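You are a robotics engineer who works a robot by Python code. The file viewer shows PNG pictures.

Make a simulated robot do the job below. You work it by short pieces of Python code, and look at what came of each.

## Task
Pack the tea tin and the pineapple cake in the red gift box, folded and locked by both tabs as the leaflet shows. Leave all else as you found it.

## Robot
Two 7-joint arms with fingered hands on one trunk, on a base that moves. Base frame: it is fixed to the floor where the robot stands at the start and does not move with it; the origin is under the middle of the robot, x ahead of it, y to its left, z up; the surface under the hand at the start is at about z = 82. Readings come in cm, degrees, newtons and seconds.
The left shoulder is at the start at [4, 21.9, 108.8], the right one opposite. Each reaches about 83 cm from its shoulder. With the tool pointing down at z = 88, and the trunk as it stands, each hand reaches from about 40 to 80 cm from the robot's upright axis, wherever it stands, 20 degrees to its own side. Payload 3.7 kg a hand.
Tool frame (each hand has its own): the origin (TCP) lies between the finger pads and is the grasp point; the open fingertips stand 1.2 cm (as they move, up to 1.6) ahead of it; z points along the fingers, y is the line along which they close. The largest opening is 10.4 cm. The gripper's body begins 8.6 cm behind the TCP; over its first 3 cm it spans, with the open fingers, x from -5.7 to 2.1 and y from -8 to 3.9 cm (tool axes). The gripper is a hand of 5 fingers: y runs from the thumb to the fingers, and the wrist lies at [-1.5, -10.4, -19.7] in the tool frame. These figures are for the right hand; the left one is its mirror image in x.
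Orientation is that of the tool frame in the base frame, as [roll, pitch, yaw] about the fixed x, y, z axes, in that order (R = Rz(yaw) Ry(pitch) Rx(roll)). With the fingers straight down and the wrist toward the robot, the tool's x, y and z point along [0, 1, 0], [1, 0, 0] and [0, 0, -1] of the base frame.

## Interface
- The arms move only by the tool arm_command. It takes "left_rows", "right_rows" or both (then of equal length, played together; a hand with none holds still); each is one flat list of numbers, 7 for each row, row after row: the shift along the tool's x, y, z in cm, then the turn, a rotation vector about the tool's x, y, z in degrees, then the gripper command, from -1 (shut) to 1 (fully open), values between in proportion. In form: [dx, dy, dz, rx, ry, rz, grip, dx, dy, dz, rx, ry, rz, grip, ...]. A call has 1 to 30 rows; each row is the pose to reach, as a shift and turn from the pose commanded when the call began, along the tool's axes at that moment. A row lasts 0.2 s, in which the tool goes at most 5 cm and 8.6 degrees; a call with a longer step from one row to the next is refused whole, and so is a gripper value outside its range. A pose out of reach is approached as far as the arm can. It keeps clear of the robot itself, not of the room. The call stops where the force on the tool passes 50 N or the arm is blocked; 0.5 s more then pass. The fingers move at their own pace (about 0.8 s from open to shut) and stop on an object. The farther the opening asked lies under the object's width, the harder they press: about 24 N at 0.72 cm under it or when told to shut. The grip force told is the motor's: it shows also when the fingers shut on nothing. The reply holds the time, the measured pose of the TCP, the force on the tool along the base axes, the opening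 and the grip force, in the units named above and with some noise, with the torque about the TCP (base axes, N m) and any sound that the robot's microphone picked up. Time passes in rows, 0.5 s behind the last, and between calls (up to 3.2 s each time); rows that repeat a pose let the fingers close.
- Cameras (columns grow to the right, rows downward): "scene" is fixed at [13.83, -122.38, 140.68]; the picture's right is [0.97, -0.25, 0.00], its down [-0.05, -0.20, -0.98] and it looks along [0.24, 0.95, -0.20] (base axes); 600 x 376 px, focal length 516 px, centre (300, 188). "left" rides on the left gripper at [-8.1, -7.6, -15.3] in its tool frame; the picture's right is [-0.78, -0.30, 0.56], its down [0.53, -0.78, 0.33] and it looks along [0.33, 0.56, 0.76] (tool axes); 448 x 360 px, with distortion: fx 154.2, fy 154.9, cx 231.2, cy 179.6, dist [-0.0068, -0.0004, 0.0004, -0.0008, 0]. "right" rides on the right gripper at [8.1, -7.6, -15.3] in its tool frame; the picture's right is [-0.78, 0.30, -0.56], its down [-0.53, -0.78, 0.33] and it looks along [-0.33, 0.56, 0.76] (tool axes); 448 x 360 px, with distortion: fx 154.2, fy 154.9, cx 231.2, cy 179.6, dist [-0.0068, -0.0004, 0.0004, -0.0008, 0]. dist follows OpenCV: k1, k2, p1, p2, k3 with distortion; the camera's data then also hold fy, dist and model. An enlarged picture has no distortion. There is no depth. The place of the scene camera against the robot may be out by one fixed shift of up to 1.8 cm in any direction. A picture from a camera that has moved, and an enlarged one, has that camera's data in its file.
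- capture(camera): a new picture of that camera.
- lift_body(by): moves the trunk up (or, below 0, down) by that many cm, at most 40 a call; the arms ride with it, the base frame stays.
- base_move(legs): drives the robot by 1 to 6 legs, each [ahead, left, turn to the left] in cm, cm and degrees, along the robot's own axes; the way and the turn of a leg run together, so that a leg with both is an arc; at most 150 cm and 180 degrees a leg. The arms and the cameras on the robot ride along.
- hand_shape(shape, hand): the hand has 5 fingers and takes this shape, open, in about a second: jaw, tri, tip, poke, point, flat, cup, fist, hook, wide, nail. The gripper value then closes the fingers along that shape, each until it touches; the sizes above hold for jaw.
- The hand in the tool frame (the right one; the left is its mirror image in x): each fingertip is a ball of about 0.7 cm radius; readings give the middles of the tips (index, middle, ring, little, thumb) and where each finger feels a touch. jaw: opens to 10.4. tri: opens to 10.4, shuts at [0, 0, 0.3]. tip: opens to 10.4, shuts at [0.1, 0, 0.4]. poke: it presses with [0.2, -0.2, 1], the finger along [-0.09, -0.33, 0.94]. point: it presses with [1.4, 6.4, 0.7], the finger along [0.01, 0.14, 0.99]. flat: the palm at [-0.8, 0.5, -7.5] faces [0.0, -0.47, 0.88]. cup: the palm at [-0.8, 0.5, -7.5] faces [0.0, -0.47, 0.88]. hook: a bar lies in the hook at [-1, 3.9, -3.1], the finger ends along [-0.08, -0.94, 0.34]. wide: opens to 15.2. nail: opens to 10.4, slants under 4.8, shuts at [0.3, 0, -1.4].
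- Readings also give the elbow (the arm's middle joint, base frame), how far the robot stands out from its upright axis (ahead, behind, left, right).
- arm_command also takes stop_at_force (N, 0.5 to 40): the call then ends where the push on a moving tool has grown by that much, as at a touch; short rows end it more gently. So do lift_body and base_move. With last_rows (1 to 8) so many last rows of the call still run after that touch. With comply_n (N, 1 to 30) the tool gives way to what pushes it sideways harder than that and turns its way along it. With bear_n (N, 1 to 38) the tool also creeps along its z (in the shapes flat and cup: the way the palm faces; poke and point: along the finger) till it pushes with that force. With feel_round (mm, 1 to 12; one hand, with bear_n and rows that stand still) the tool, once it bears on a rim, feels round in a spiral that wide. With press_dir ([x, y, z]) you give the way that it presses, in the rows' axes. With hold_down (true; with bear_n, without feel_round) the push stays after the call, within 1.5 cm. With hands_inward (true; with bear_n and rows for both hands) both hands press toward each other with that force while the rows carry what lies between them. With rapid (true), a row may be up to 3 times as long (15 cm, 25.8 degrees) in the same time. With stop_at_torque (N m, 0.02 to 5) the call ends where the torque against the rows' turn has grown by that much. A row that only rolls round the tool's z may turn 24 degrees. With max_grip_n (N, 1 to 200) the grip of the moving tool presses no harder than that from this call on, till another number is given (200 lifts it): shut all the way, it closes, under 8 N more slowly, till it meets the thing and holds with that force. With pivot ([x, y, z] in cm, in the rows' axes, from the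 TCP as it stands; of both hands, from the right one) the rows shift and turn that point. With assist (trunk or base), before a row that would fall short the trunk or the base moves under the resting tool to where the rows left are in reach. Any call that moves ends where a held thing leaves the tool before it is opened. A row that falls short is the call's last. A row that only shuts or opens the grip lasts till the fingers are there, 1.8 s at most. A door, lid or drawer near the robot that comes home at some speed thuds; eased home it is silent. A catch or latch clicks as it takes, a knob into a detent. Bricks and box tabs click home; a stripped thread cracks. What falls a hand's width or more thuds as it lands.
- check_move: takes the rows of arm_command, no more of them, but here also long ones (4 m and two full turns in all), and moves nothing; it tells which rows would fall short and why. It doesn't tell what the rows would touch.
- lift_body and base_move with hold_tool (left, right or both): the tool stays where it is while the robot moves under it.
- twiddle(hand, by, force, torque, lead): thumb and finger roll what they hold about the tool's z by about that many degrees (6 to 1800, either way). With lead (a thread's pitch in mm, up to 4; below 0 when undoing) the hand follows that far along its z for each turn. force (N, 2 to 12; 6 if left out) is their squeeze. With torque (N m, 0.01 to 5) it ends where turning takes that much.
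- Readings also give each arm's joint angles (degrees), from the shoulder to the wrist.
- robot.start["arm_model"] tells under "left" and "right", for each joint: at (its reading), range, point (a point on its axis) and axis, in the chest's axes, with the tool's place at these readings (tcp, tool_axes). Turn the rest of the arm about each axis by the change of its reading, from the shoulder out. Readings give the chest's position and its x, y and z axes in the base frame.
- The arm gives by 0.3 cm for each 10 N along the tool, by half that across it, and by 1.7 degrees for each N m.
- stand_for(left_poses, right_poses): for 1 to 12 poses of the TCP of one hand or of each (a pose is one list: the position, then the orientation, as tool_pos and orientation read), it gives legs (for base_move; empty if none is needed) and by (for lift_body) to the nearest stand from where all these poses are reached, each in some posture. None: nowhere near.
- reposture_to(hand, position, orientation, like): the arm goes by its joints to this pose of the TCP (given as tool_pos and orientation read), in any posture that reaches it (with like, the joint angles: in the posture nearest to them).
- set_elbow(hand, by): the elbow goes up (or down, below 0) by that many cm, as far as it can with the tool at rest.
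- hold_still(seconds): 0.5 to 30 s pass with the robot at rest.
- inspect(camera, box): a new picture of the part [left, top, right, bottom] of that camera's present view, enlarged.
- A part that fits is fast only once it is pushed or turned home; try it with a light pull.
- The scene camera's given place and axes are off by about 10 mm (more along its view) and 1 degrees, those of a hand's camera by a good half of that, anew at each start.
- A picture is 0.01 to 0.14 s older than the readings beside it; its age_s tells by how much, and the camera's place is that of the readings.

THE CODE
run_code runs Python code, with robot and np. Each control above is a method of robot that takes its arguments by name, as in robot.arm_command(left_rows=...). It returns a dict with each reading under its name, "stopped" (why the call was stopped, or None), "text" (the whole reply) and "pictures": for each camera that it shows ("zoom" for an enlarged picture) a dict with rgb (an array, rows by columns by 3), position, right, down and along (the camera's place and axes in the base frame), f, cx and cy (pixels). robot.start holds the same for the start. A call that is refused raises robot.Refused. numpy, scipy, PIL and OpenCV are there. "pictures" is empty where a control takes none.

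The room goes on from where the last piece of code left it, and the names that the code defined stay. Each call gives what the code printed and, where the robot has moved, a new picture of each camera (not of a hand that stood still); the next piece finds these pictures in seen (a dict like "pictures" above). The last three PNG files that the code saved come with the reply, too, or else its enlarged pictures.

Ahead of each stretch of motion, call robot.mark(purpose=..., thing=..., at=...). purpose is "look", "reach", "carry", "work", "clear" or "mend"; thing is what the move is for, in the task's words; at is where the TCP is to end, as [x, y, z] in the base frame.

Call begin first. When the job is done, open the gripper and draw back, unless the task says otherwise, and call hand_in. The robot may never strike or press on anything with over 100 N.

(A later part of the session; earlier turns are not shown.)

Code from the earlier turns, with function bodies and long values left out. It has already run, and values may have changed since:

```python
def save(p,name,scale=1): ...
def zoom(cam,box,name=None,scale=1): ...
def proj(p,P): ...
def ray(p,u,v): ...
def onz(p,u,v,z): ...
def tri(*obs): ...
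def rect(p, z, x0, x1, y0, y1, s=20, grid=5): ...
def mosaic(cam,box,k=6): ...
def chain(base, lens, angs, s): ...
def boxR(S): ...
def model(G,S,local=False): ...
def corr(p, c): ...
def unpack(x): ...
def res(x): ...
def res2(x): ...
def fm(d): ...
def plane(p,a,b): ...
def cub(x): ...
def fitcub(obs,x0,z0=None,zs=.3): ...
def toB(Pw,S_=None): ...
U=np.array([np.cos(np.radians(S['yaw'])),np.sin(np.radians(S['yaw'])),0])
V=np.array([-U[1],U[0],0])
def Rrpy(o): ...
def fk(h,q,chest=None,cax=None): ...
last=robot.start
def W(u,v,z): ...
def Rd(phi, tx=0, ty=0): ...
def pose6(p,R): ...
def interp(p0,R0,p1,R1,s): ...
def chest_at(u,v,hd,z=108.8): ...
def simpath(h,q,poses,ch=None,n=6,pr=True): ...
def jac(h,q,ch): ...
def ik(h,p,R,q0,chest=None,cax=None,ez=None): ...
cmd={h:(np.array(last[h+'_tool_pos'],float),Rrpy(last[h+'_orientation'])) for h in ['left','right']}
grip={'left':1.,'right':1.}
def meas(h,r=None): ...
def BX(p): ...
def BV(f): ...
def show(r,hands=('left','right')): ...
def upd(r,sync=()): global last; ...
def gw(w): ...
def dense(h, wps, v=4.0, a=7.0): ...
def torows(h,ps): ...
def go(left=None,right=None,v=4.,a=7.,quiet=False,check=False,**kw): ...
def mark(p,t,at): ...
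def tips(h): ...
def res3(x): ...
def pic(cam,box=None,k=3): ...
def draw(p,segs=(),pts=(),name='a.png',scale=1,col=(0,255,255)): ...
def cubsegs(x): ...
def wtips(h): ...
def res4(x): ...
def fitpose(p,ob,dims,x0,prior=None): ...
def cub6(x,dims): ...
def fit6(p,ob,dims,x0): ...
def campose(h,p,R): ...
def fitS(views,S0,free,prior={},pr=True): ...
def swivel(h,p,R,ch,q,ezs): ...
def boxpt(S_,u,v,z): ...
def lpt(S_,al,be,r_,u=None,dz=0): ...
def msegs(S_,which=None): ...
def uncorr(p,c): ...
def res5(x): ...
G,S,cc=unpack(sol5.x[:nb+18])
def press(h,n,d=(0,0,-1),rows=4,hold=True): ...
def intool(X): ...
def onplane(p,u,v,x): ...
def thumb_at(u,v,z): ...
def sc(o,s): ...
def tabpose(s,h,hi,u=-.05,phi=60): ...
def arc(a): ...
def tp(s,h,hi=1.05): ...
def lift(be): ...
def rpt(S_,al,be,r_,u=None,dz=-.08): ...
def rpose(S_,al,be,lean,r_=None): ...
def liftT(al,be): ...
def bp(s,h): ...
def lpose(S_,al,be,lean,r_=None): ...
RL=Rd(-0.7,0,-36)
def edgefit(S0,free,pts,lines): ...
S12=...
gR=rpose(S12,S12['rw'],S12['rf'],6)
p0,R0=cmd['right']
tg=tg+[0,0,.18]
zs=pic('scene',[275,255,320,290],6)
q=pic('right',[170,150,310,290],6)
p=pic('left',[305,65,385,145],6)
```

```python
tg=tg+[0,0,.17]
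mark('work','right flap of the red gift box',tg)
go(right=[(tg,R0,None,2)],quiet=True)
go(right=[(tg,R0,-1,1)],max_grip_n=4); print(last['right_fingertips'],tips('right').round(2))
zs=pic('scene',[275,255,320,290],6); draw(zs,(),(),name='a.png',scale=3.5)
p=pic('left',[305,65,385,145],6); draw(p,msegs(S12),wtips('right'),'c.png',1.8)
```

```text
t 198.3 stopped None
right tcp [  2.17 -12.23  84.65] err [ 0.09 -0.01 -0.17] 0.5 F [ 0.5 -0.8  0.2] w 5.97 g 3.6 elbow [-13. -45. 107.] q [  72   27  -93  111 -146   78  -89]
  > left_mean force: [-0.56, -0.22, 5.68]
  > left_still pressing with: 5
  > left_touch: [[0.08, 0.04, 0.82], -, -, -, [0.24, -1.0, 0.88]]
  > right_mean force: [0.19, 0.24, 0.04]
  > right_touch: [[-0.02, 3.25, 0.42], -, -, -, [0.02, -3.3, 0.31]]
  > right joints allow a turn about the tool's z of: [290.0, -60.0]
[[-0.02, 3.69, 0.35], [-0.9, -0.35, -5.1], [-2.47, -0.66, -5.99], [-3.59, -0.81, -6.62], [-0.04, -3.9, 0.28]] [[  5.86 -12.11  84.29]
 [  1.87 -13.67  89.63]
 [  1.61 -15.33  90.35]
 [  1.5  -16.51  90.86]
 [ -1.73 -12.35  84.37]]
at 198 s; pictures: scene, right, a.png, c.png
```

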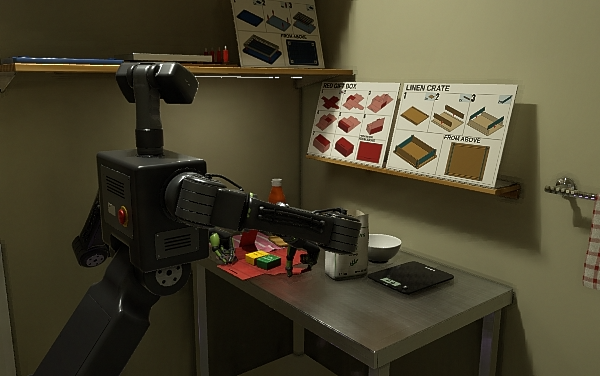

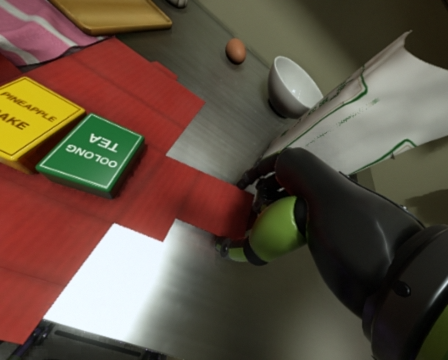

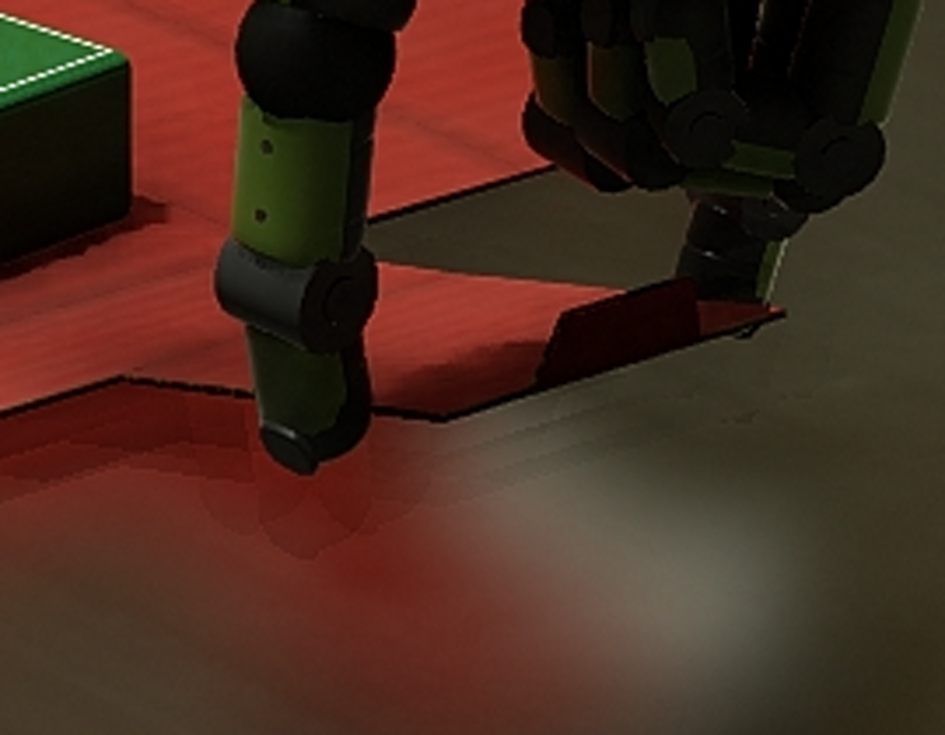

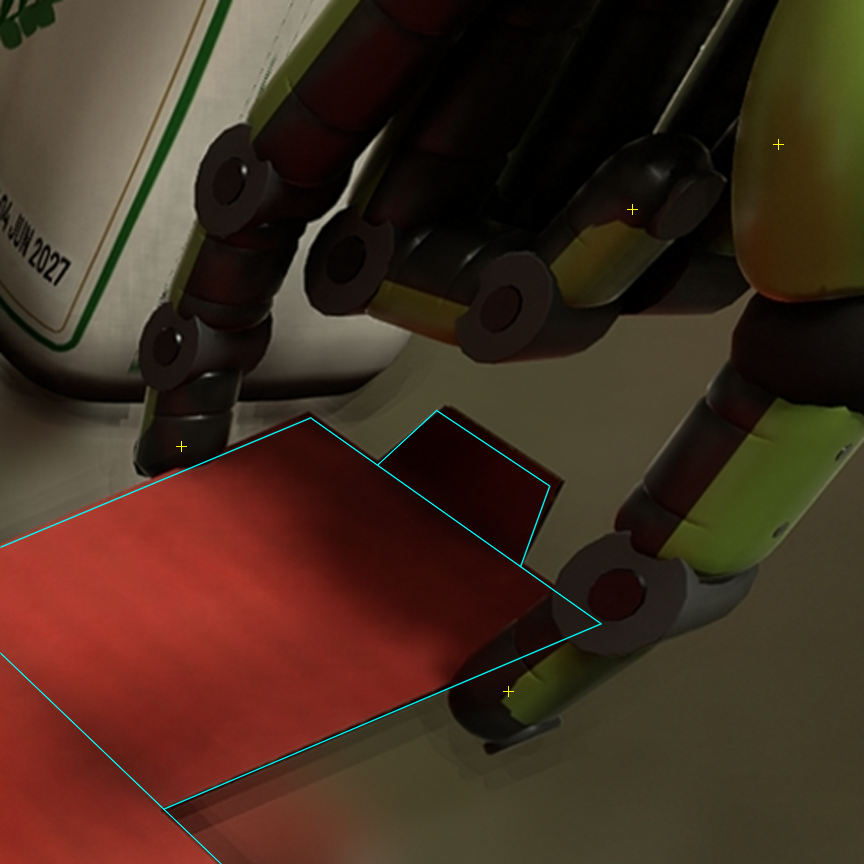

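```python
rR=5.43; offR=np.array([0.0,0,.36])
cmd['right']=(meas('right')[0]*.5+ (cmd['right'][0]-[0,0,.17])*.5,cmd['right'][1])
W_=[(*rpose(S12,al,be,ln),None,1) for al,be,ln in [(16,2,6),(22,7,7),(29,13,9),(36,20,12),(43,27,15),(50,33,18),(55,38,21)]]
Wc=W_+[(*rpose(S12,al,be,ln),None,1) for al,be,ln in [(70,55,28),(85,72,33),(90,90,33)]]
go(right=Wc,check=True)
mark('work','right wall and flap of the red gift box',W_[-1][0])
r=go(right=W_)
S13=dict(S12,rw=55,rf=38,rt=68)
pr=pic('right',[100,80,330,300],4); pl=pic('left',[150,40,400,240],4)
draw(pr,msegs(S13),name='a.png'); draw(pl,msegs(S13),name='b.png')
```

```text
10 rows every row is in reach
right fingertips at the last pose, as now bent (base frame): [[46.4, 36.9, 87.0], [44.4, 31.8, 91.2], [44.8, 30.0, 91.0], [45.3, 28.8, 90.9], [39.6, 33.6, 87.1]]
t 199.9 stopped stopped in row 6 (right hand): the held thing left the tool; the commanded pose is now the measured one
right tcp [ 1.77 -9.23 89.74] err [0. 0. 0.] 0.0 F [-0.2  0.4  0.8] w 3.8 g 0.1 elbow [-12. -44. 109.] q [  76   26  -88  113 -140   79  -87]
  > left_still pressing with: 5
  > left_touch: [[0.13, 0.18, 0.68], -, -, -, [0.23, -0.9, 0.9]]
  > right joints allow a turn about the tool's z of: [290.0, -60.0]
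  > stopped in row 6 (right hand): the held thing left the tool; the commanded pose is now the measured one
at 201 s; pictures: scene, right, a.png, b.png
```

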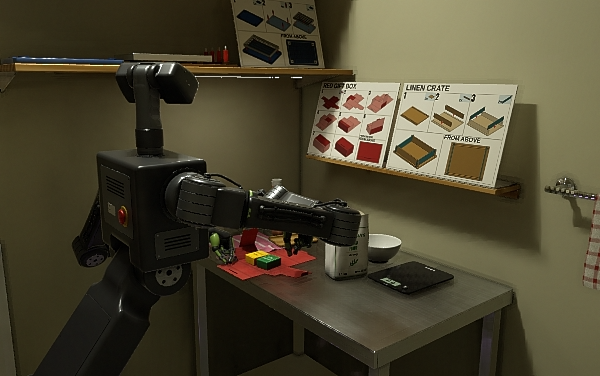

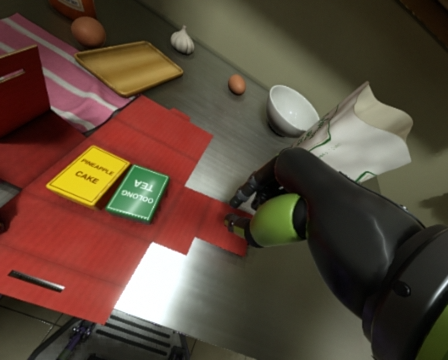

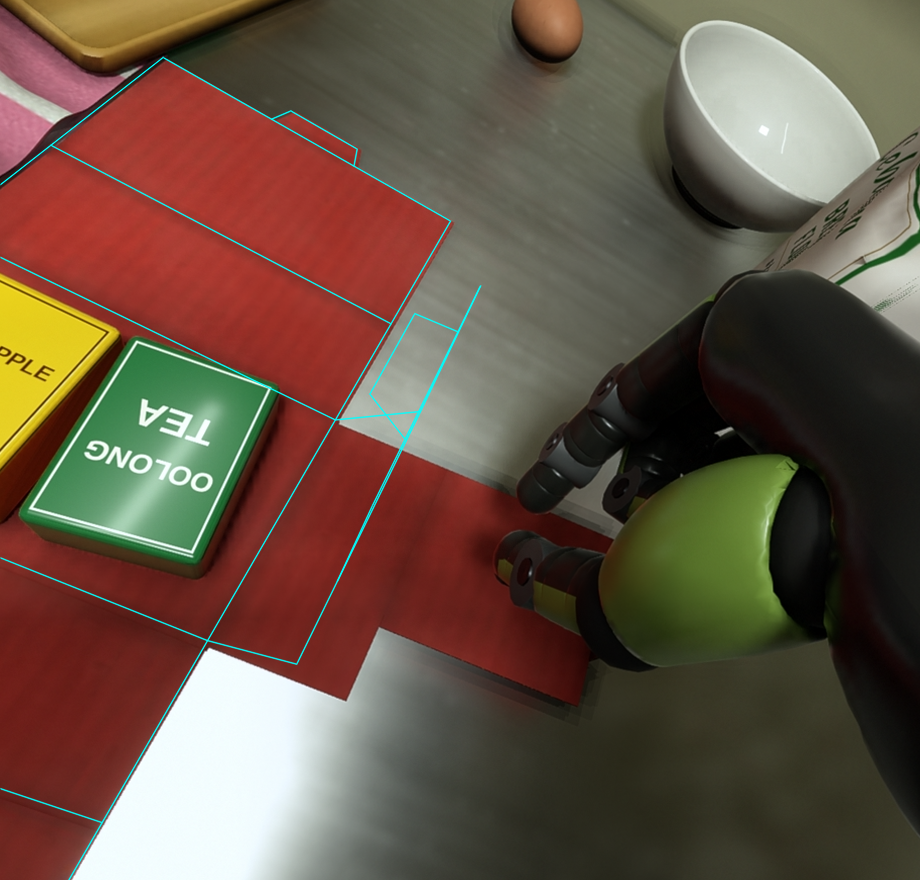

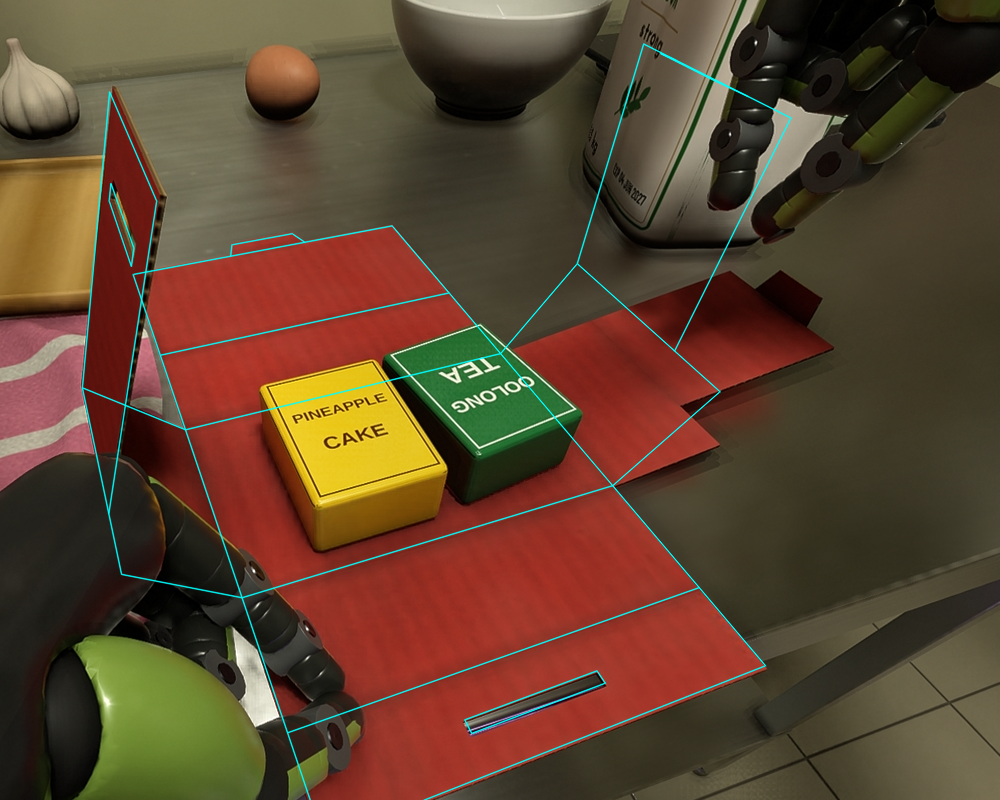

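```python
zl=pic('left',[290,85,375,170],6); zs=pic('scene',[270,255,320,290],6)
S13=fitS([(pr,{'RWF':(346,701),'RWN':(379,628),'RFF':(577,707),'FFR':(209,647),'FBR':(339,423)},2),(pl,{'RWF':(720,446),'RWN':(682,405),'RFF':(834,348),'RFB':(730,271),'RTtB':(780,271),'RTtF':(822,299),'RTbF':(808,326),'RTbB':(757,290),'FFR':(612,486),'LipR':(765,665),'LidR':(393,226)},1.5)],dict(S12,rt=68),['x','y','yaw','rw','rf','rt'])
draw(zl,msegs(S13),name='a.png',scale=1.8); draw(zs,msegs(S13),name='b.png',scale=3)
print(BX(rpt(S13,S13['rw'],S13['rf'],6.4)))
```

```text
x=40.99 y=36.74 yaw=25.20 rw=8.09 rf=-0.20 rt=70.04 | centre [ 0.17  5.23 82.2 ] turn 1.7 rms 1.1 max 2.2
[  1.95807842 -13.38643265  83.6573892 ]
at 201 s; pictures: a.png, b.png
```

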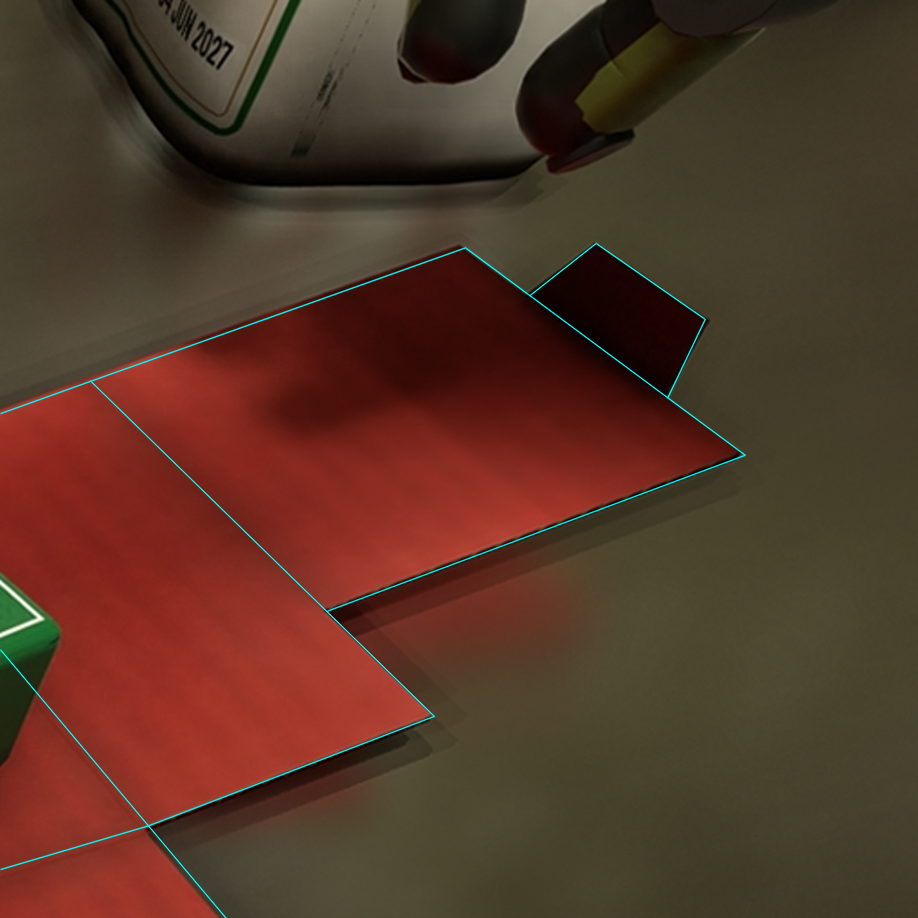

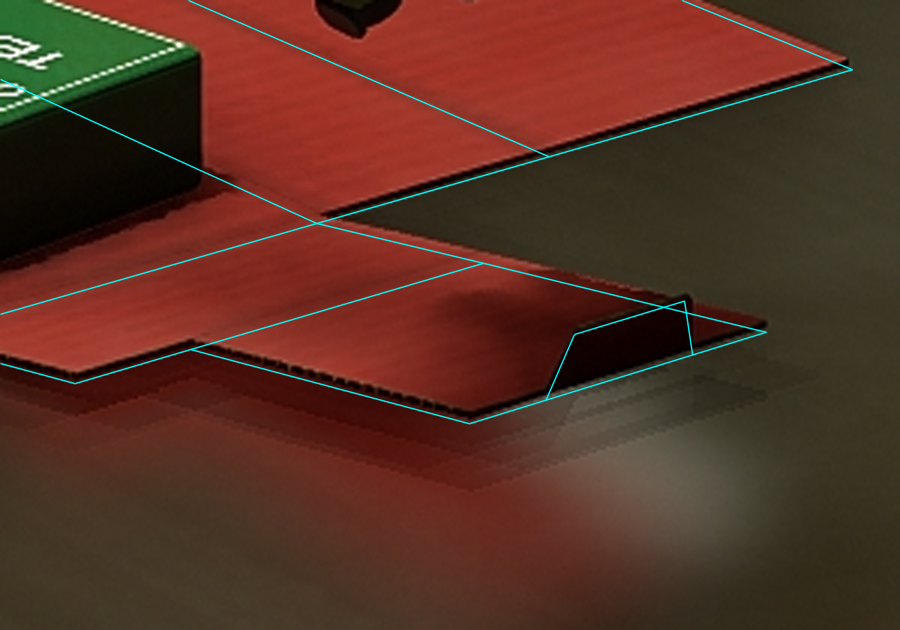

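```python
cmd['right']=meas('right'); grip['right']=gw(3.8)
rR=6.4; offR=np.array([0.0,0,.33])
gR=rpose(S13,S13['rw'],S13['rf'],3); tg=gR[0]+[0,0,.04]; R0=gR[1]; print(BX(tg))
mark('mend','right flap of the red gift box',tg)
go(right=[(tg+V*1.5+[0,0,3.5],Rd(1.7,0,8),gw(7.6),2),(tg+[0,0,1.2],R0,gw(7.3),2),(tg,R0,gw(6.95),1),(tg,R0,None,2)]); print(last['right_fingertips'],tips('right').round(2))
zs=pic('scene',[275,255,320,290],6); draw(zs,(),(),name='a.png',scale=3.5)
q=pic('right',[170,150,310,290],6); draw(q,msegs(S13),wtips('right'),'b.png',1)
p=pic('left',[305,75,385,155],6); draw(p,msegs(S13),wtips('right'),'c.png',1.8)
```

```text
[  1.95859809 -13.4036957   84.02693695]
t 202.7 stopped None
right tcp [  1.94 -13.35  83.91] err [-0.02  0.05 -0.12] 0.4 F [0.6 0.3 0.5] w 6.91 g 0.0 elbow [-13. -45. 108.] q [  73   27  -95  111 -146   79  -89]
  > left_mean force: [-0.85, 0.43, 5.54]
  > left_still pressing with: 5
  > left_touch: [[0.05, 0.1, 0.72], -, -, -, [0.27, -0.95, 0.9]]
  > right_mean force: [-0.05, -0.1, -0.47]
  > right joints allow a turn about the tool's z of: [290.0, -60.0]
[[0.02, 4.11, 0.36], [-0.93, -0.31, -4.72], [-2.42, -0.72, -5.45], [-3.59, -0.81, -6.21], [-0.02, -4.32, 0.26]] [[  6.04 -13.18  83.53]
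 [  1.69 -14.55  88.57]
 [  1.33 -16.09  89.22]
 [  1.29 -17.3   89.91]
 [ -2.38 -13.49  83.67]]
at 203 s; pictures: scene, right, a.png, b.png, c.png
```

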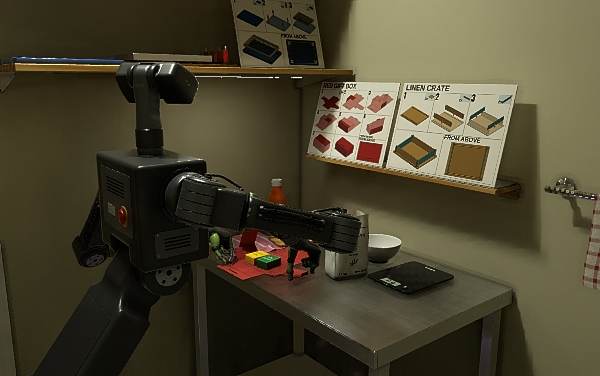

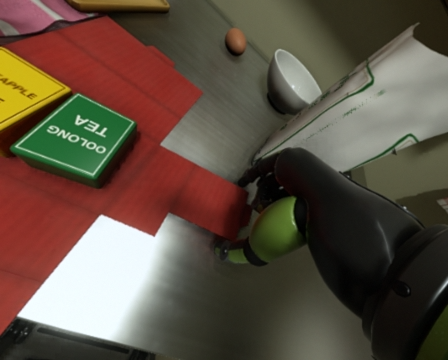

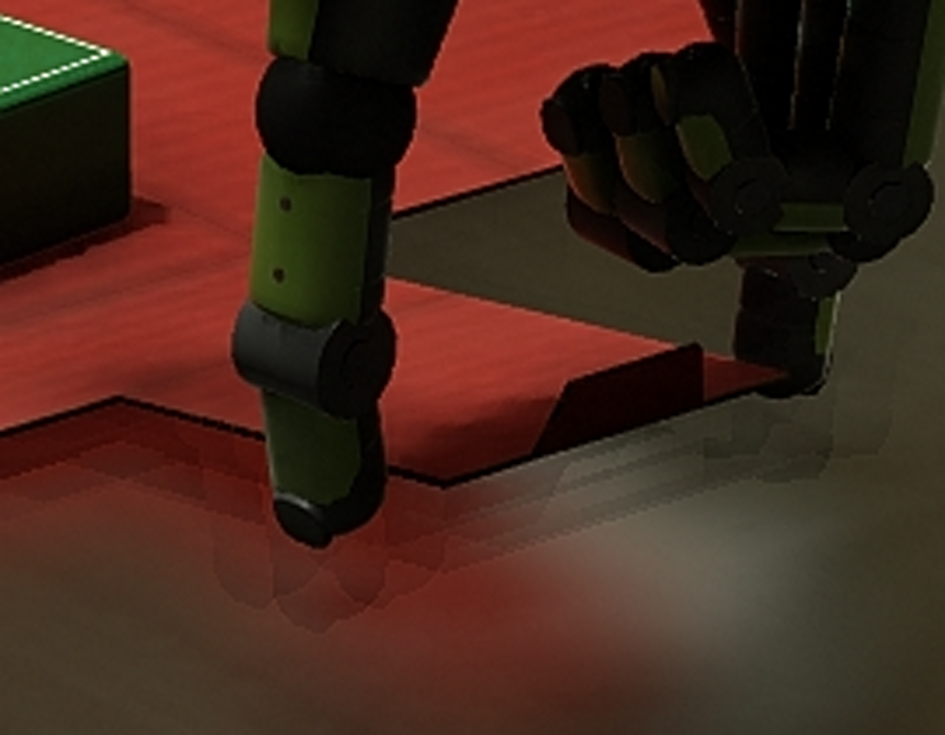

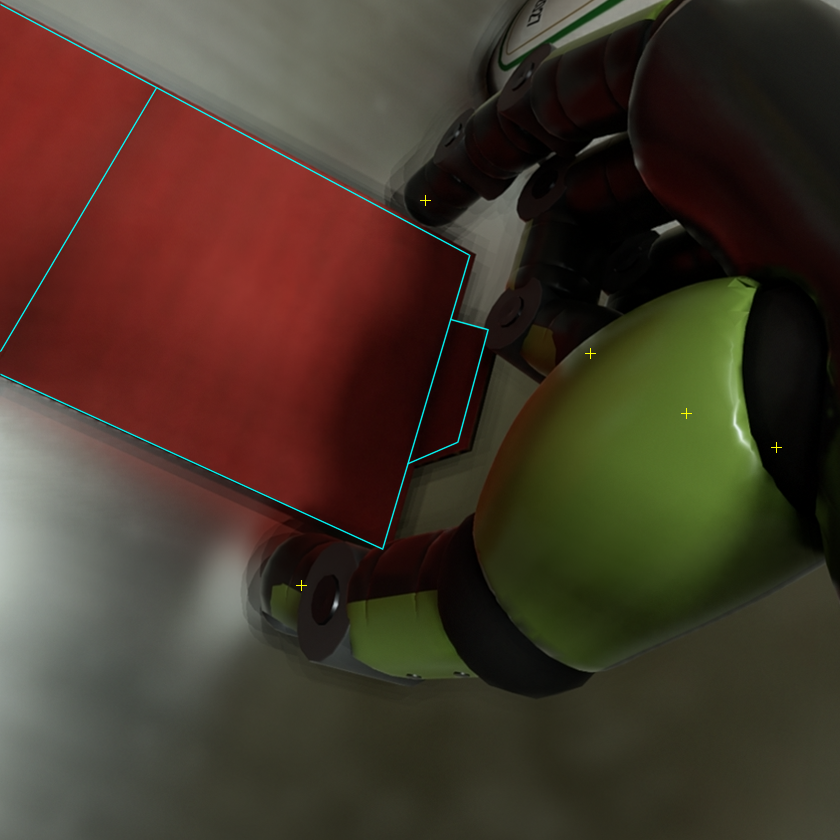

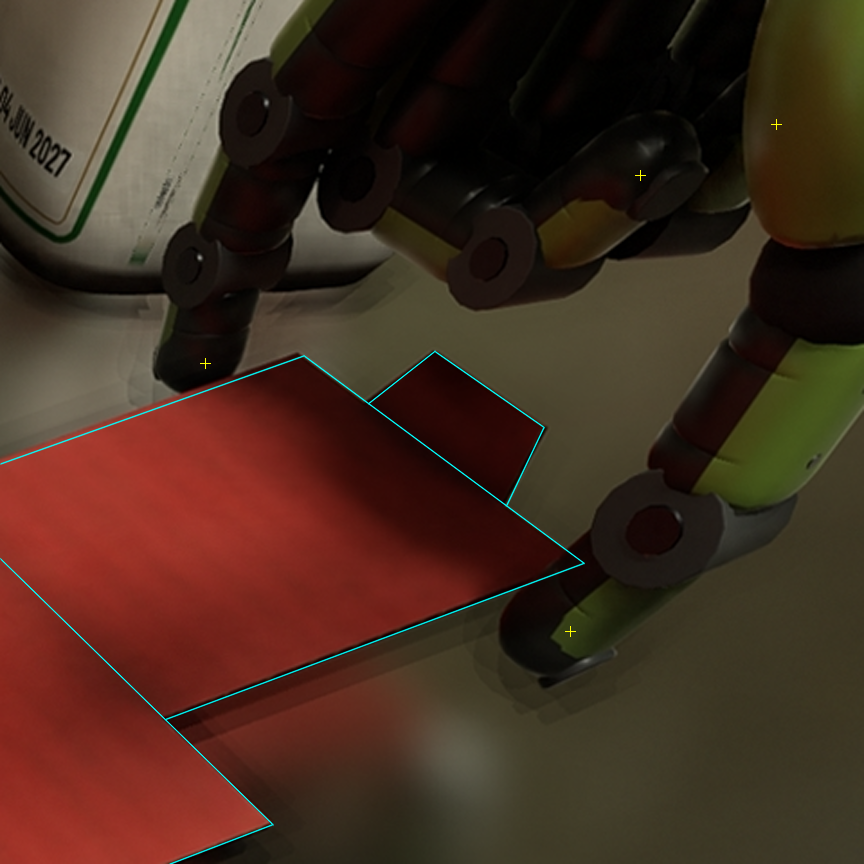

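```python
tg=tg+[0,0,.07]+U*.08
mark('work','right flap of the red gift box',tg)
go(right=[(tg,R0,None,1)],quiet=True)
r=go(right=[(tg,R0,-1,1)],max_grip_n=4); print(last['right_fingertips'],tips('right').round(2))
t=last['right_touch']
ok=t[0] is not None and t[4] is not None and abs(t[0][2]-.37)<.2 and abs(t[4][2]-.3)<.2
print('ok',ok)
if ok:
    cmd['right']=(gR[0],R0)   # the pinch is on the card's point: count the path from there
    W_=[(*rpose(S13,al,be,ln),None,1) for al,be,ln in [(10,3,3),(13,7,3),(17,11,3),(21,15,4)]]
    mark('work','right wall and flap of the red gift box',W_[-1][0])
    r=go(right=W_,max_grip_n=5); print(last['right_fingertips'])
    S14=dict(S13,rw=21,rf=15)
    p=pic('left',[290,55,390,155],6); draw(p,msegs(S14),wtips('right'),'c.png',1.6)
```

```text
t 204.2 stopped None
right tcp [  2.1  -13.44  84.  ] err [ 0.06 -0.04 -0.1 ] 0.4 F [-1.1  0.3  0.2] w 6.12 g 3.7 elbow [-12. -45. 107.] q [  73   27  -95  111 -146   79  -90]
  > left_mean force: [-0.2, 0.04, 5.31]
  > left_still pressing with: 5
  > left_touch: [[0.09, 0.06, 0.65], -, -, -, [0.2, -0.88, 0.89]]
  > right_mean force: [-0.29, 0.23, 0.21]
  > right_touch: [[-0.02, 3.11, 0.44], -, -, -, [0.04, -3.28, 0.34]]
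  > right joints allow a turn about the tool's z of: [290.0, -60.0]
[[-0.05, 3.66, 0.38], [-0.92, -0.32, -5.08], [-2.53, -0.7, -5.93], [-3.56, -0.85, -6.49], [-0.02, -3.9, 0.34]] [[  5.75 -13.35  83.6 ]
 [  1.84 -14.65  89.02]
 [  1.52 -16.32  89.78]
 [  1.4  -17.38  90.29]
 [ -1.8  -13.57  83.68]]
ok True
t 205.6 stopped None
right tcp [  2.1  -12.02  88.03] err [ 0.19 -0.01  0.11] 0.2 F [-0.3 -0.4  0.9] w 4.99 g 4.8 elbow [-12. -45. 109.] q [  76   26  -92  113 -141   82  -90]
  > left_still pressing with: 5
  > left_touch: [[0.11, 0.02, 0.71], -, -, -, [0.21, -0.88, 0.87]]
  > right joints allow a turn about the tool's z of: [290.0, -60.0]
[[0.11, 2.99, 0.35], [-0.99, -0.27, -5.78], [-2.61, -0.55, -6.45], [-3.73, -0.6, -6.91], [0.12, -3.24, 0.27]]
at 207 s; pictures: scene, right, c.png
```

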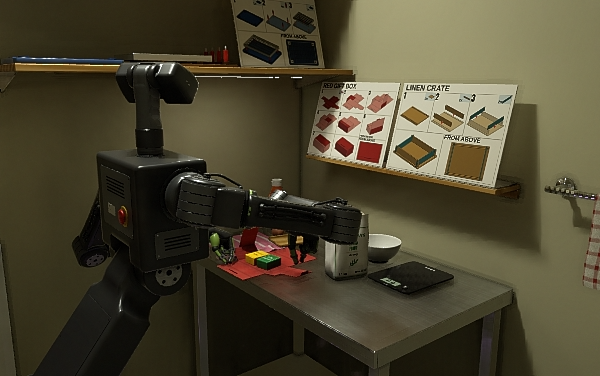

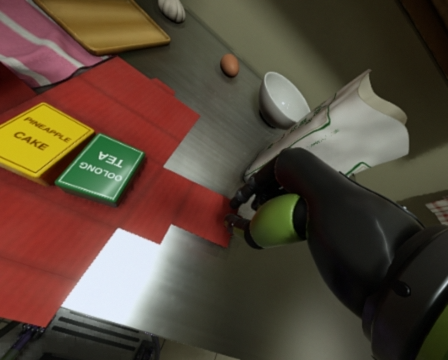

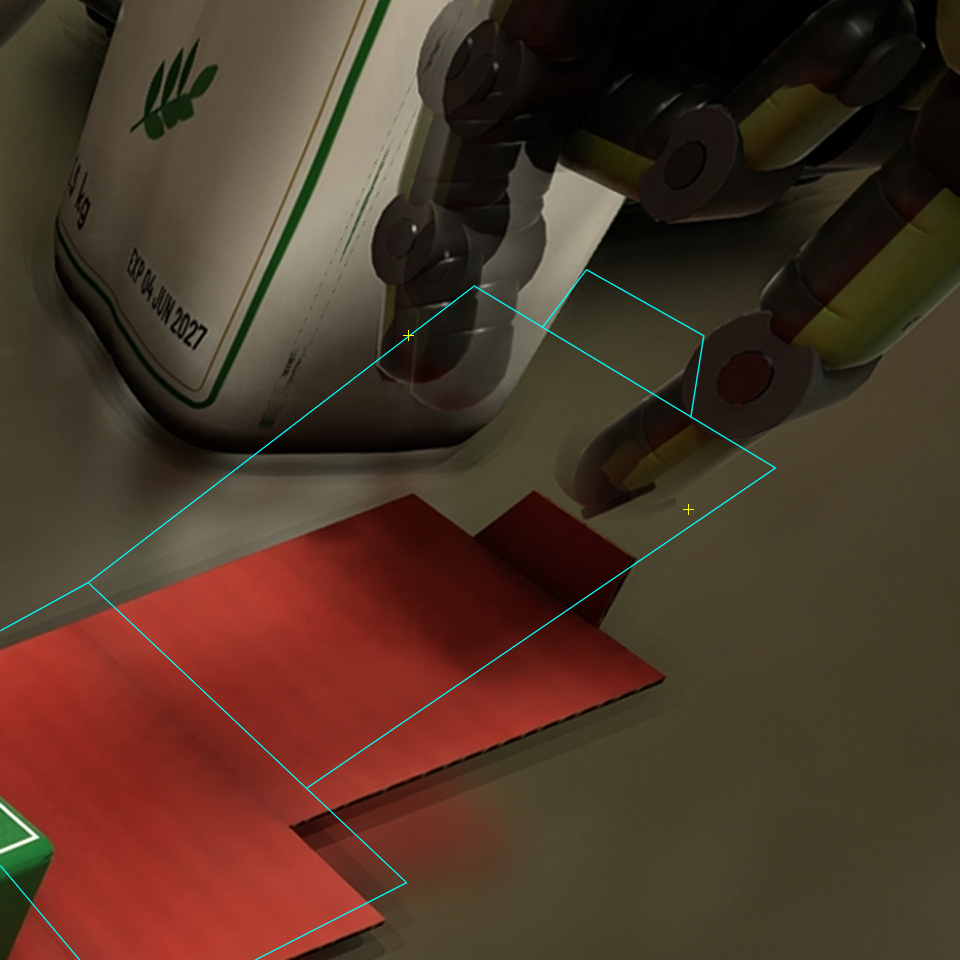

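```python
S14=fitS([(p,sc({'RWF':(385,921),'RWN':(291,826),'RFF':(666,677),'RFB':(413,493),'RTtB':(535,491),'RTtF':(636,559),'RTbF':(598,626),'RTbB':(474,538)},1.6),2)],S13,['x','y','rw','rf','rt'],prior={'x':(S13['x'],.05),'y':(S13['y'],.05)})
P_=model(G,S14); print({k:BX(P_[k]).round(2).tolist() for k in ('RFF','RFB','RTtF')})
yw=S14['yaw']-23.48
def ball(al,be,r_,ln,d=.78):
    R=Rd(yw,0,ln); return (rpt(S14,al,be,r_,dz=-.08-d)-R@np.array([0,0,.35]),R)
e=(P_['RFF']+P_['RFB'])/2; Vb=boxR(S14)[:,1]
def at(dv,z,ln):
    R=Rd(yw,0,ln); q_=e+Vb*dv; q_[2]=z; return (q_-R@np.array([0,0,.35]),R)
WS=[(*at(-1.8,87,22),gw(.3),1),(*at(-2.0,84.2,40),None,1),(*at(-1.2,83.15,45),None,1),(*at(0.0,83.1,45),None,1),(*at(1.0,83.2,45),None,1)]
WS2=[(*ball(al,be,r_,ln),None,1) for al,be,r_,ln in [(14,7,6.1,45),(21,11,5.9,45),(31,13,5.6,44),(40,18,5.3,42),(44,32,5.1,40),(55,46,5,38),(64,60,5,36),(68,75,5,35),(67,86,5,35)]]
for w in WS+WS2: print(BX(w[0]).round(1),end=' ')
cmd['right']=meas('right')
go(right=WS+WS2,v=2.5,check=True)
for w in (WS[1],WS[2]):
    print([BX(w[0]+w[1]@np.array(t)).round(1).tolist() for t in ([-4.3,2.5,-5.5],[-5.8,4,-8.6],[-5.8,-8,-11.6],[-1.5,-10.4,-19.7])])
```

```text
x=41.02 y=36.80 rw=9.35 rf=-0.10 rt=64.46 | centre [ 0.22  5.27 82.2 ] turn 1.7 rms 0.6 max 1.2
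{'RFF': [-1.19, -14.57, 84.18], 'RFB': [5.27, -14.37, 84.19], 'RTtF': [0.85, -14.83, 85.29]}
[  2.1 -16.4  87.3] [  2.1 -16.7  84.5] [  2.1 -15.9  83.4] [  2.  -14.7  83.3] [  2.  -13.7  83.4] [  2.  -13.1  85. ] [  2.  -12.4  86.5] [  1.9 -11.2  88.2] [ 1.9 -9.7 89.5] [ 1.8 -8.  90.5] [ 1.7 -5.1 91.4] [ 1.7 -2.5 91.4] [ 1.6 -0.8 90.6] [ 1.6 -0.3 89.9] 20 rows every row is in reach
right fingertips at the last pose, as now bent (base frame): [[45.1, 32.9, 89.6], [45.6, 29.0, 93.2], [46.1, 27.2, 93.0], [46.6, 26.0, 92.9], [43.3, 31.8, 89.7]]
[[4.8, -23.4, 85.9], [6.4, -26.5, 87.3], [-5.5, -28.8, 89.6], [-7.9, -30.8, 98.6]]
[[4.8, -22.8, 84.2], [6.4, -26.0, 85.4], [-5.5, -28.5, 87.5], [-7.9, -31.2, 96.3]]
at 207 s; pictures: scene
```

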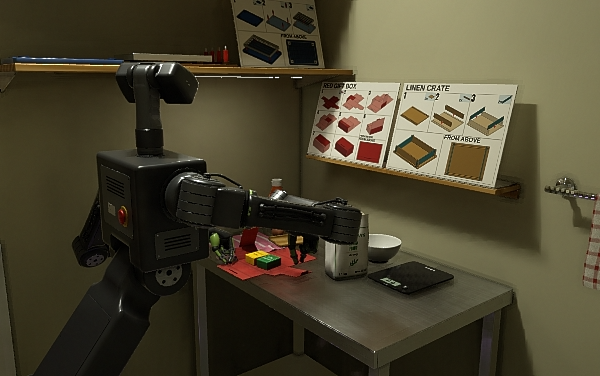

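```python
WS[0]=(*WS[0][:2],gw(.9),1)
mark('mend','right flap of the red gift box',WS[-1][0])
r=go(right=WS,v=2.5,max_grip_n=8)
p=pic('left',[290,65,400,165],6); draw(p,msegs(S14),wtips('right'),'c.png',1.4)
zs=pic('scene',[270,250,330,295],6); draw(zs,(),(),name='a.png',scale=2.5)
```

```text
t 209.7 stopped None
right tcp [  2.01 -13.84  83.34] err [-0.01 -0.12 -0.11] 0.2 F [-0.2  0.3 -0.3] w 0.76 g 0.0 elbow [-22. -54. 102.] q [  52   47  -81  111 -154   31  -81]
  > left_still pressing with: 5
  > left_touch: [[0.04, 0.16, 0.7], -, -, -, [0.26, -0.9, 0.89]]
  > right joints allow a turn about the tool's z of: [320.0, -150.0]
at 210 s; pictures: scene, right, c.png, a.png
```

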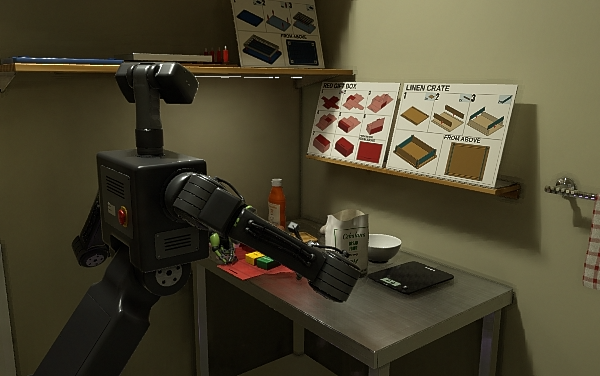

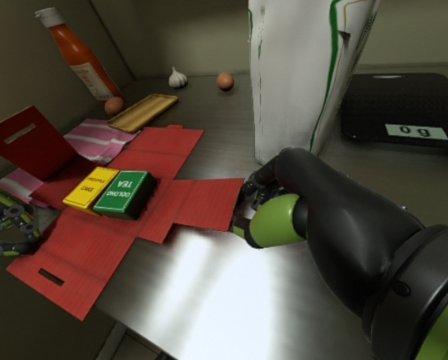

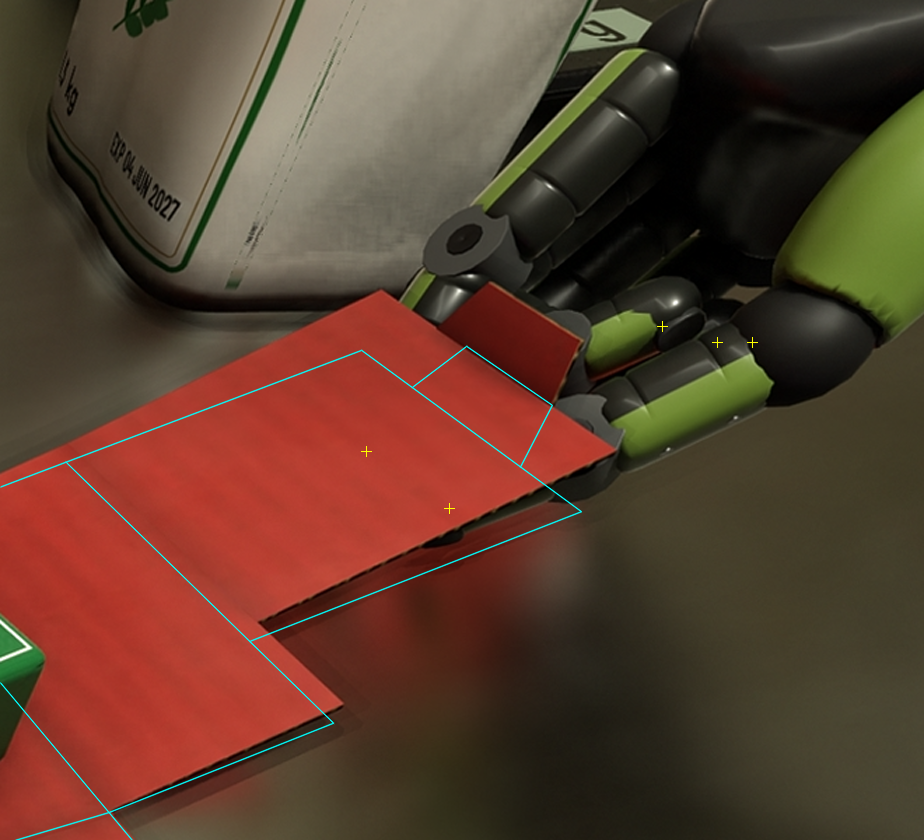

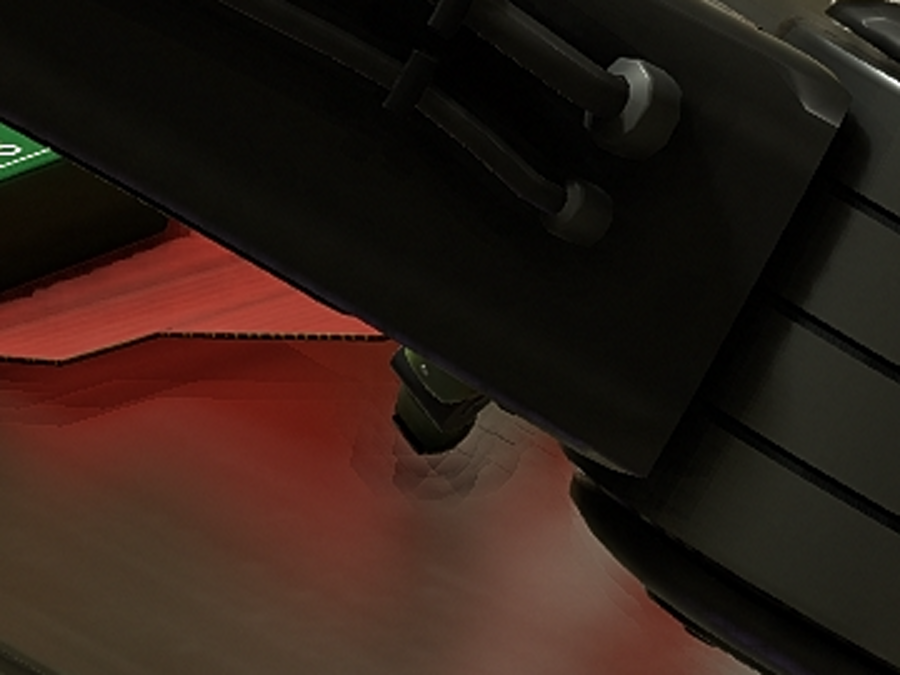

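```python
mark('work','right wall and flap of the red gift box',WS2[-1][0])
r=go(right=WS2,v=1.8)
S15=dict(S14,rw=67,rf=86)
pr=pic('right',[100,100,330,330],4); pl=pic('left',[150,30,370,240],4)
draw(pr,msegs(S15),name='a.png'); draw(pl,msegs(S15),name='b.png')
```

```text
t 213.1 stopped None
right tcp [ 1.62 -0.4  89.95] err [ 0.02 -0.11  0.06] 0.2 F [-0.5  0.2  0.8] w 0.77 g 0.0 elbow [-13. -42. 104.] q [  65   21  -83  109 -152   62  -76]
  > left_still pressing with: 5
  > left_touch: [[0.14, 0.16, 0.69], -, -, -, [0.22, -0.93, 0.88]]
  > right_touch: [[0.28, 1.22, 1.26], -, -, -, -]
  > right joints allow a turn about the tool's z of: [310.0, -160.0]
at 213 s; pictures: scene, right, a.png, b.png
```

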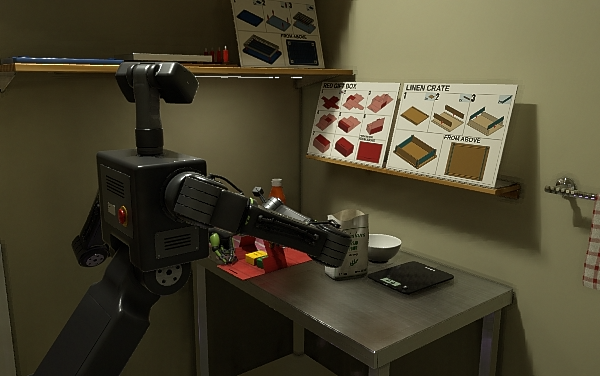

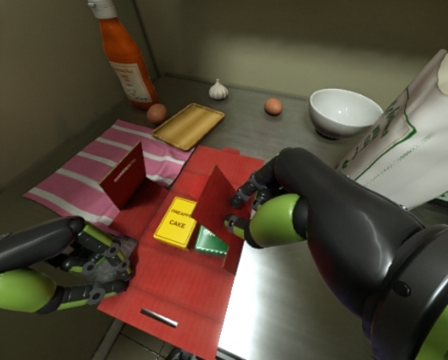

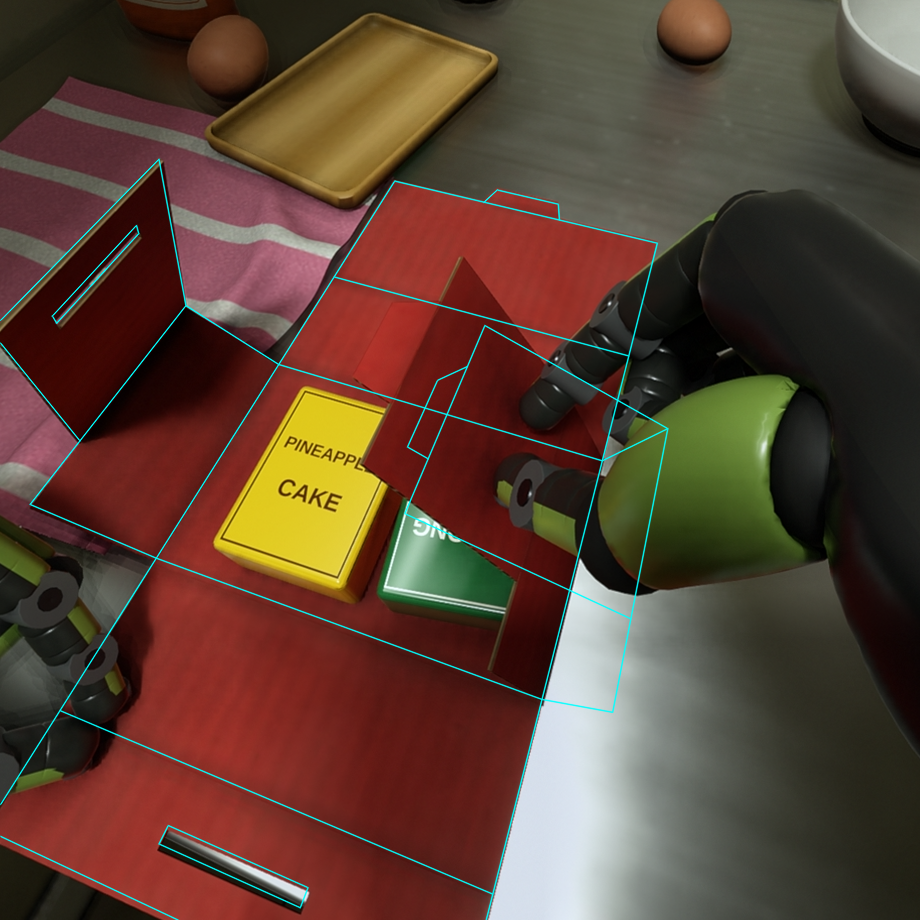

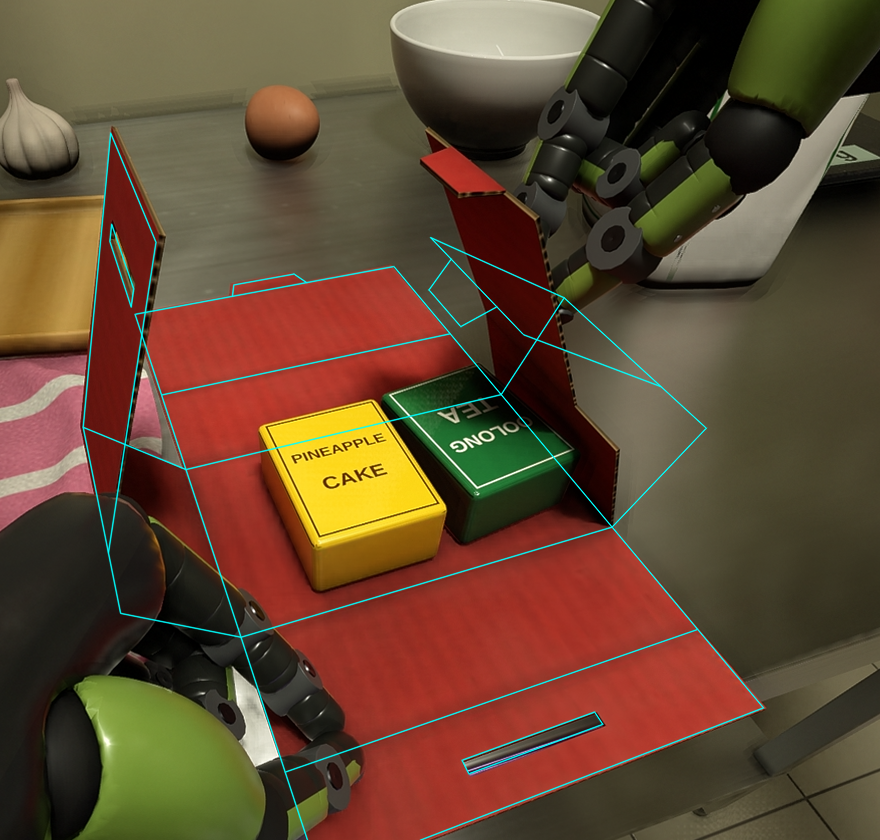

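```python
S15=fitS([(pr,{'RFB':(463,257),'RFF':(363,468),'RWN':(519,582),'RWF':(492,672),'FFR':(543,699),'FFL':(157,558),'LidR':(657,243),'LidL':(394,181),'LFB':(160,160)},2),(pl,{'RFB':(427,131),'RFF':(538,219),'RWN':(575,405),'RWF':(615,450),'FFR':(612,527),'RTtB':(421,158),'RTtF':(457,192),'LipR':(763,707),'LFB':(112,128),'LFF':(158,238)},2)],dict(S14,rw=110,rf=5),['x','y','yaw','rw','rf','rt','lf'])
yw=S15['yaw']-23.48
def ball(al,be,r_,ln,d=.82,S_=None):
    S_=S_ or S15
    R=Rd(yw,0,ln); return (rpt(S_,al,be,r_,dz=-.08-d)-R@np.array([0,0,.35]),R)
def lwall(al,r_,d=.75,u=.8):
    o,z=chain(G['b'],[],[al],r_); A=np.radians(al); R=Rd(yw,0,-36)
    return (boxpt(S15,u,-(o-d*np.sin(A)),z+d*np.cos(A))-R@np.array([0,0,.35]),R)
WR=[(*ball(al,be,r_,ln),None,1) for al,be,r_,ln in [(98,4,3.7,37),(85,3,4,40),(72,2,4.3,43)]]+[(*ball(20,70,5.9,45),None,1)]
WL=[(W(-9.2,10.5,86),RL,gw(.9),1),(W(-8,3,89),RL,None,1),(W(-3,-1.2,88.8),RL,None,1),(*lwall(60,3.3,2.0),None,1)]
WL2=[(*lwall(a,3.3),None,1) for a in (56,47,38,29,21)]
for w in WR+WL+WL2: print(BX(w[0]).round(1),end=' ')
cmd['left']=(meas('left')[0]-[0,0,.15],meas('left')[1])
go(right=WR,left=WL+WL2,check=True)
```

```text
x=41.05 y=36.79 yaw=25.26 rw=111.29 rf=8.37 rt=55.88 lf=68.14 | centre [ 0.24  5.26 82.2 ] turn 1.8 rms 1.1 max 3.4
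[ 1.7 -2.  91. ] [ 1.7 -4.  91.2] [ 1.8 -6.1 90.9] [ 1.9 -7.9 90. ] [-9.2 10.5 86. ] [-8.  3. 89.] [-3.  -1.2 88.8] [ 1.3 -2.  86.3] [ 1.3 -3.3 85.6] [ 1.3 -3.8 85.4] [ 1.3 -4.3 85.1] [ 1.3 -4.6 84.7] [ 1.4 -4.9 84.4] 13 rows every row is in reach
left fingertips at the last pose, as now bent (base frame): [[46.4, 27.7, 84.2], [44.0, 31.3, 88.2], [43.1, 32.8, 87.8], [42.5, 33.9, 87.7], [45.3, 27.1, 84.3]]
right fingertips at the last pose, as now bent (base frame): [[48.6, 26.1, 89.8], [49.1, 21.6, 92.7], [49.6, 19.9, 92.1], [50.0, 18.7, 91.8], [46.5, 25.0, 89.8]]
at 213 s; pictures: scene
```

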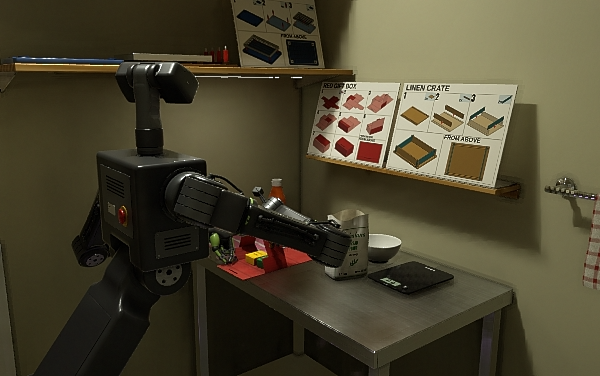

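```python
WL[0]=(WL[0][0],RL,gw(.9),2)
mark('reach','right wall of the red gift box',WL[-1][0])
r=go(right=WR,left=WL,v=3)
S16=dict(S15,rw=56,rf=0)
pr=pic('right',[100,100,330,330],4); pl=pic('left',[150,100,370,330],4)
draw(pr,msegs(S16),wtips('left'),name='a.png'); draw(pl,msegs(S16),name='b.png')
```

```text
t 216.3 stopped None
left tcp [ 1.07 -2.23 86.29] err [-0.2  -0.2  -0.05] 0.2 F [-0.5 -0.2 -0.2] w 1.16 g 0.1 elbow [-33.  21.  87.] q [ 10  19 -15 121  32 -74  42]
right tcp [ 2.02 -8.   89.97] err [ 0.15 -0.08  0.  ] 0.3 F [ 1.1 -0.   0.3] w 0.77 g 0.1 elbow [-18. -51. 103.] q [  59   39  -80  116 -150   45  -78]
  > left joints allow a turn about the tool's z of: [210.0, -50.0]
  > right joints allow a turn about the tool's z of: [310.0, -160.0]
at 216 s; pictures: scene, right, left, a.png, b.png
```

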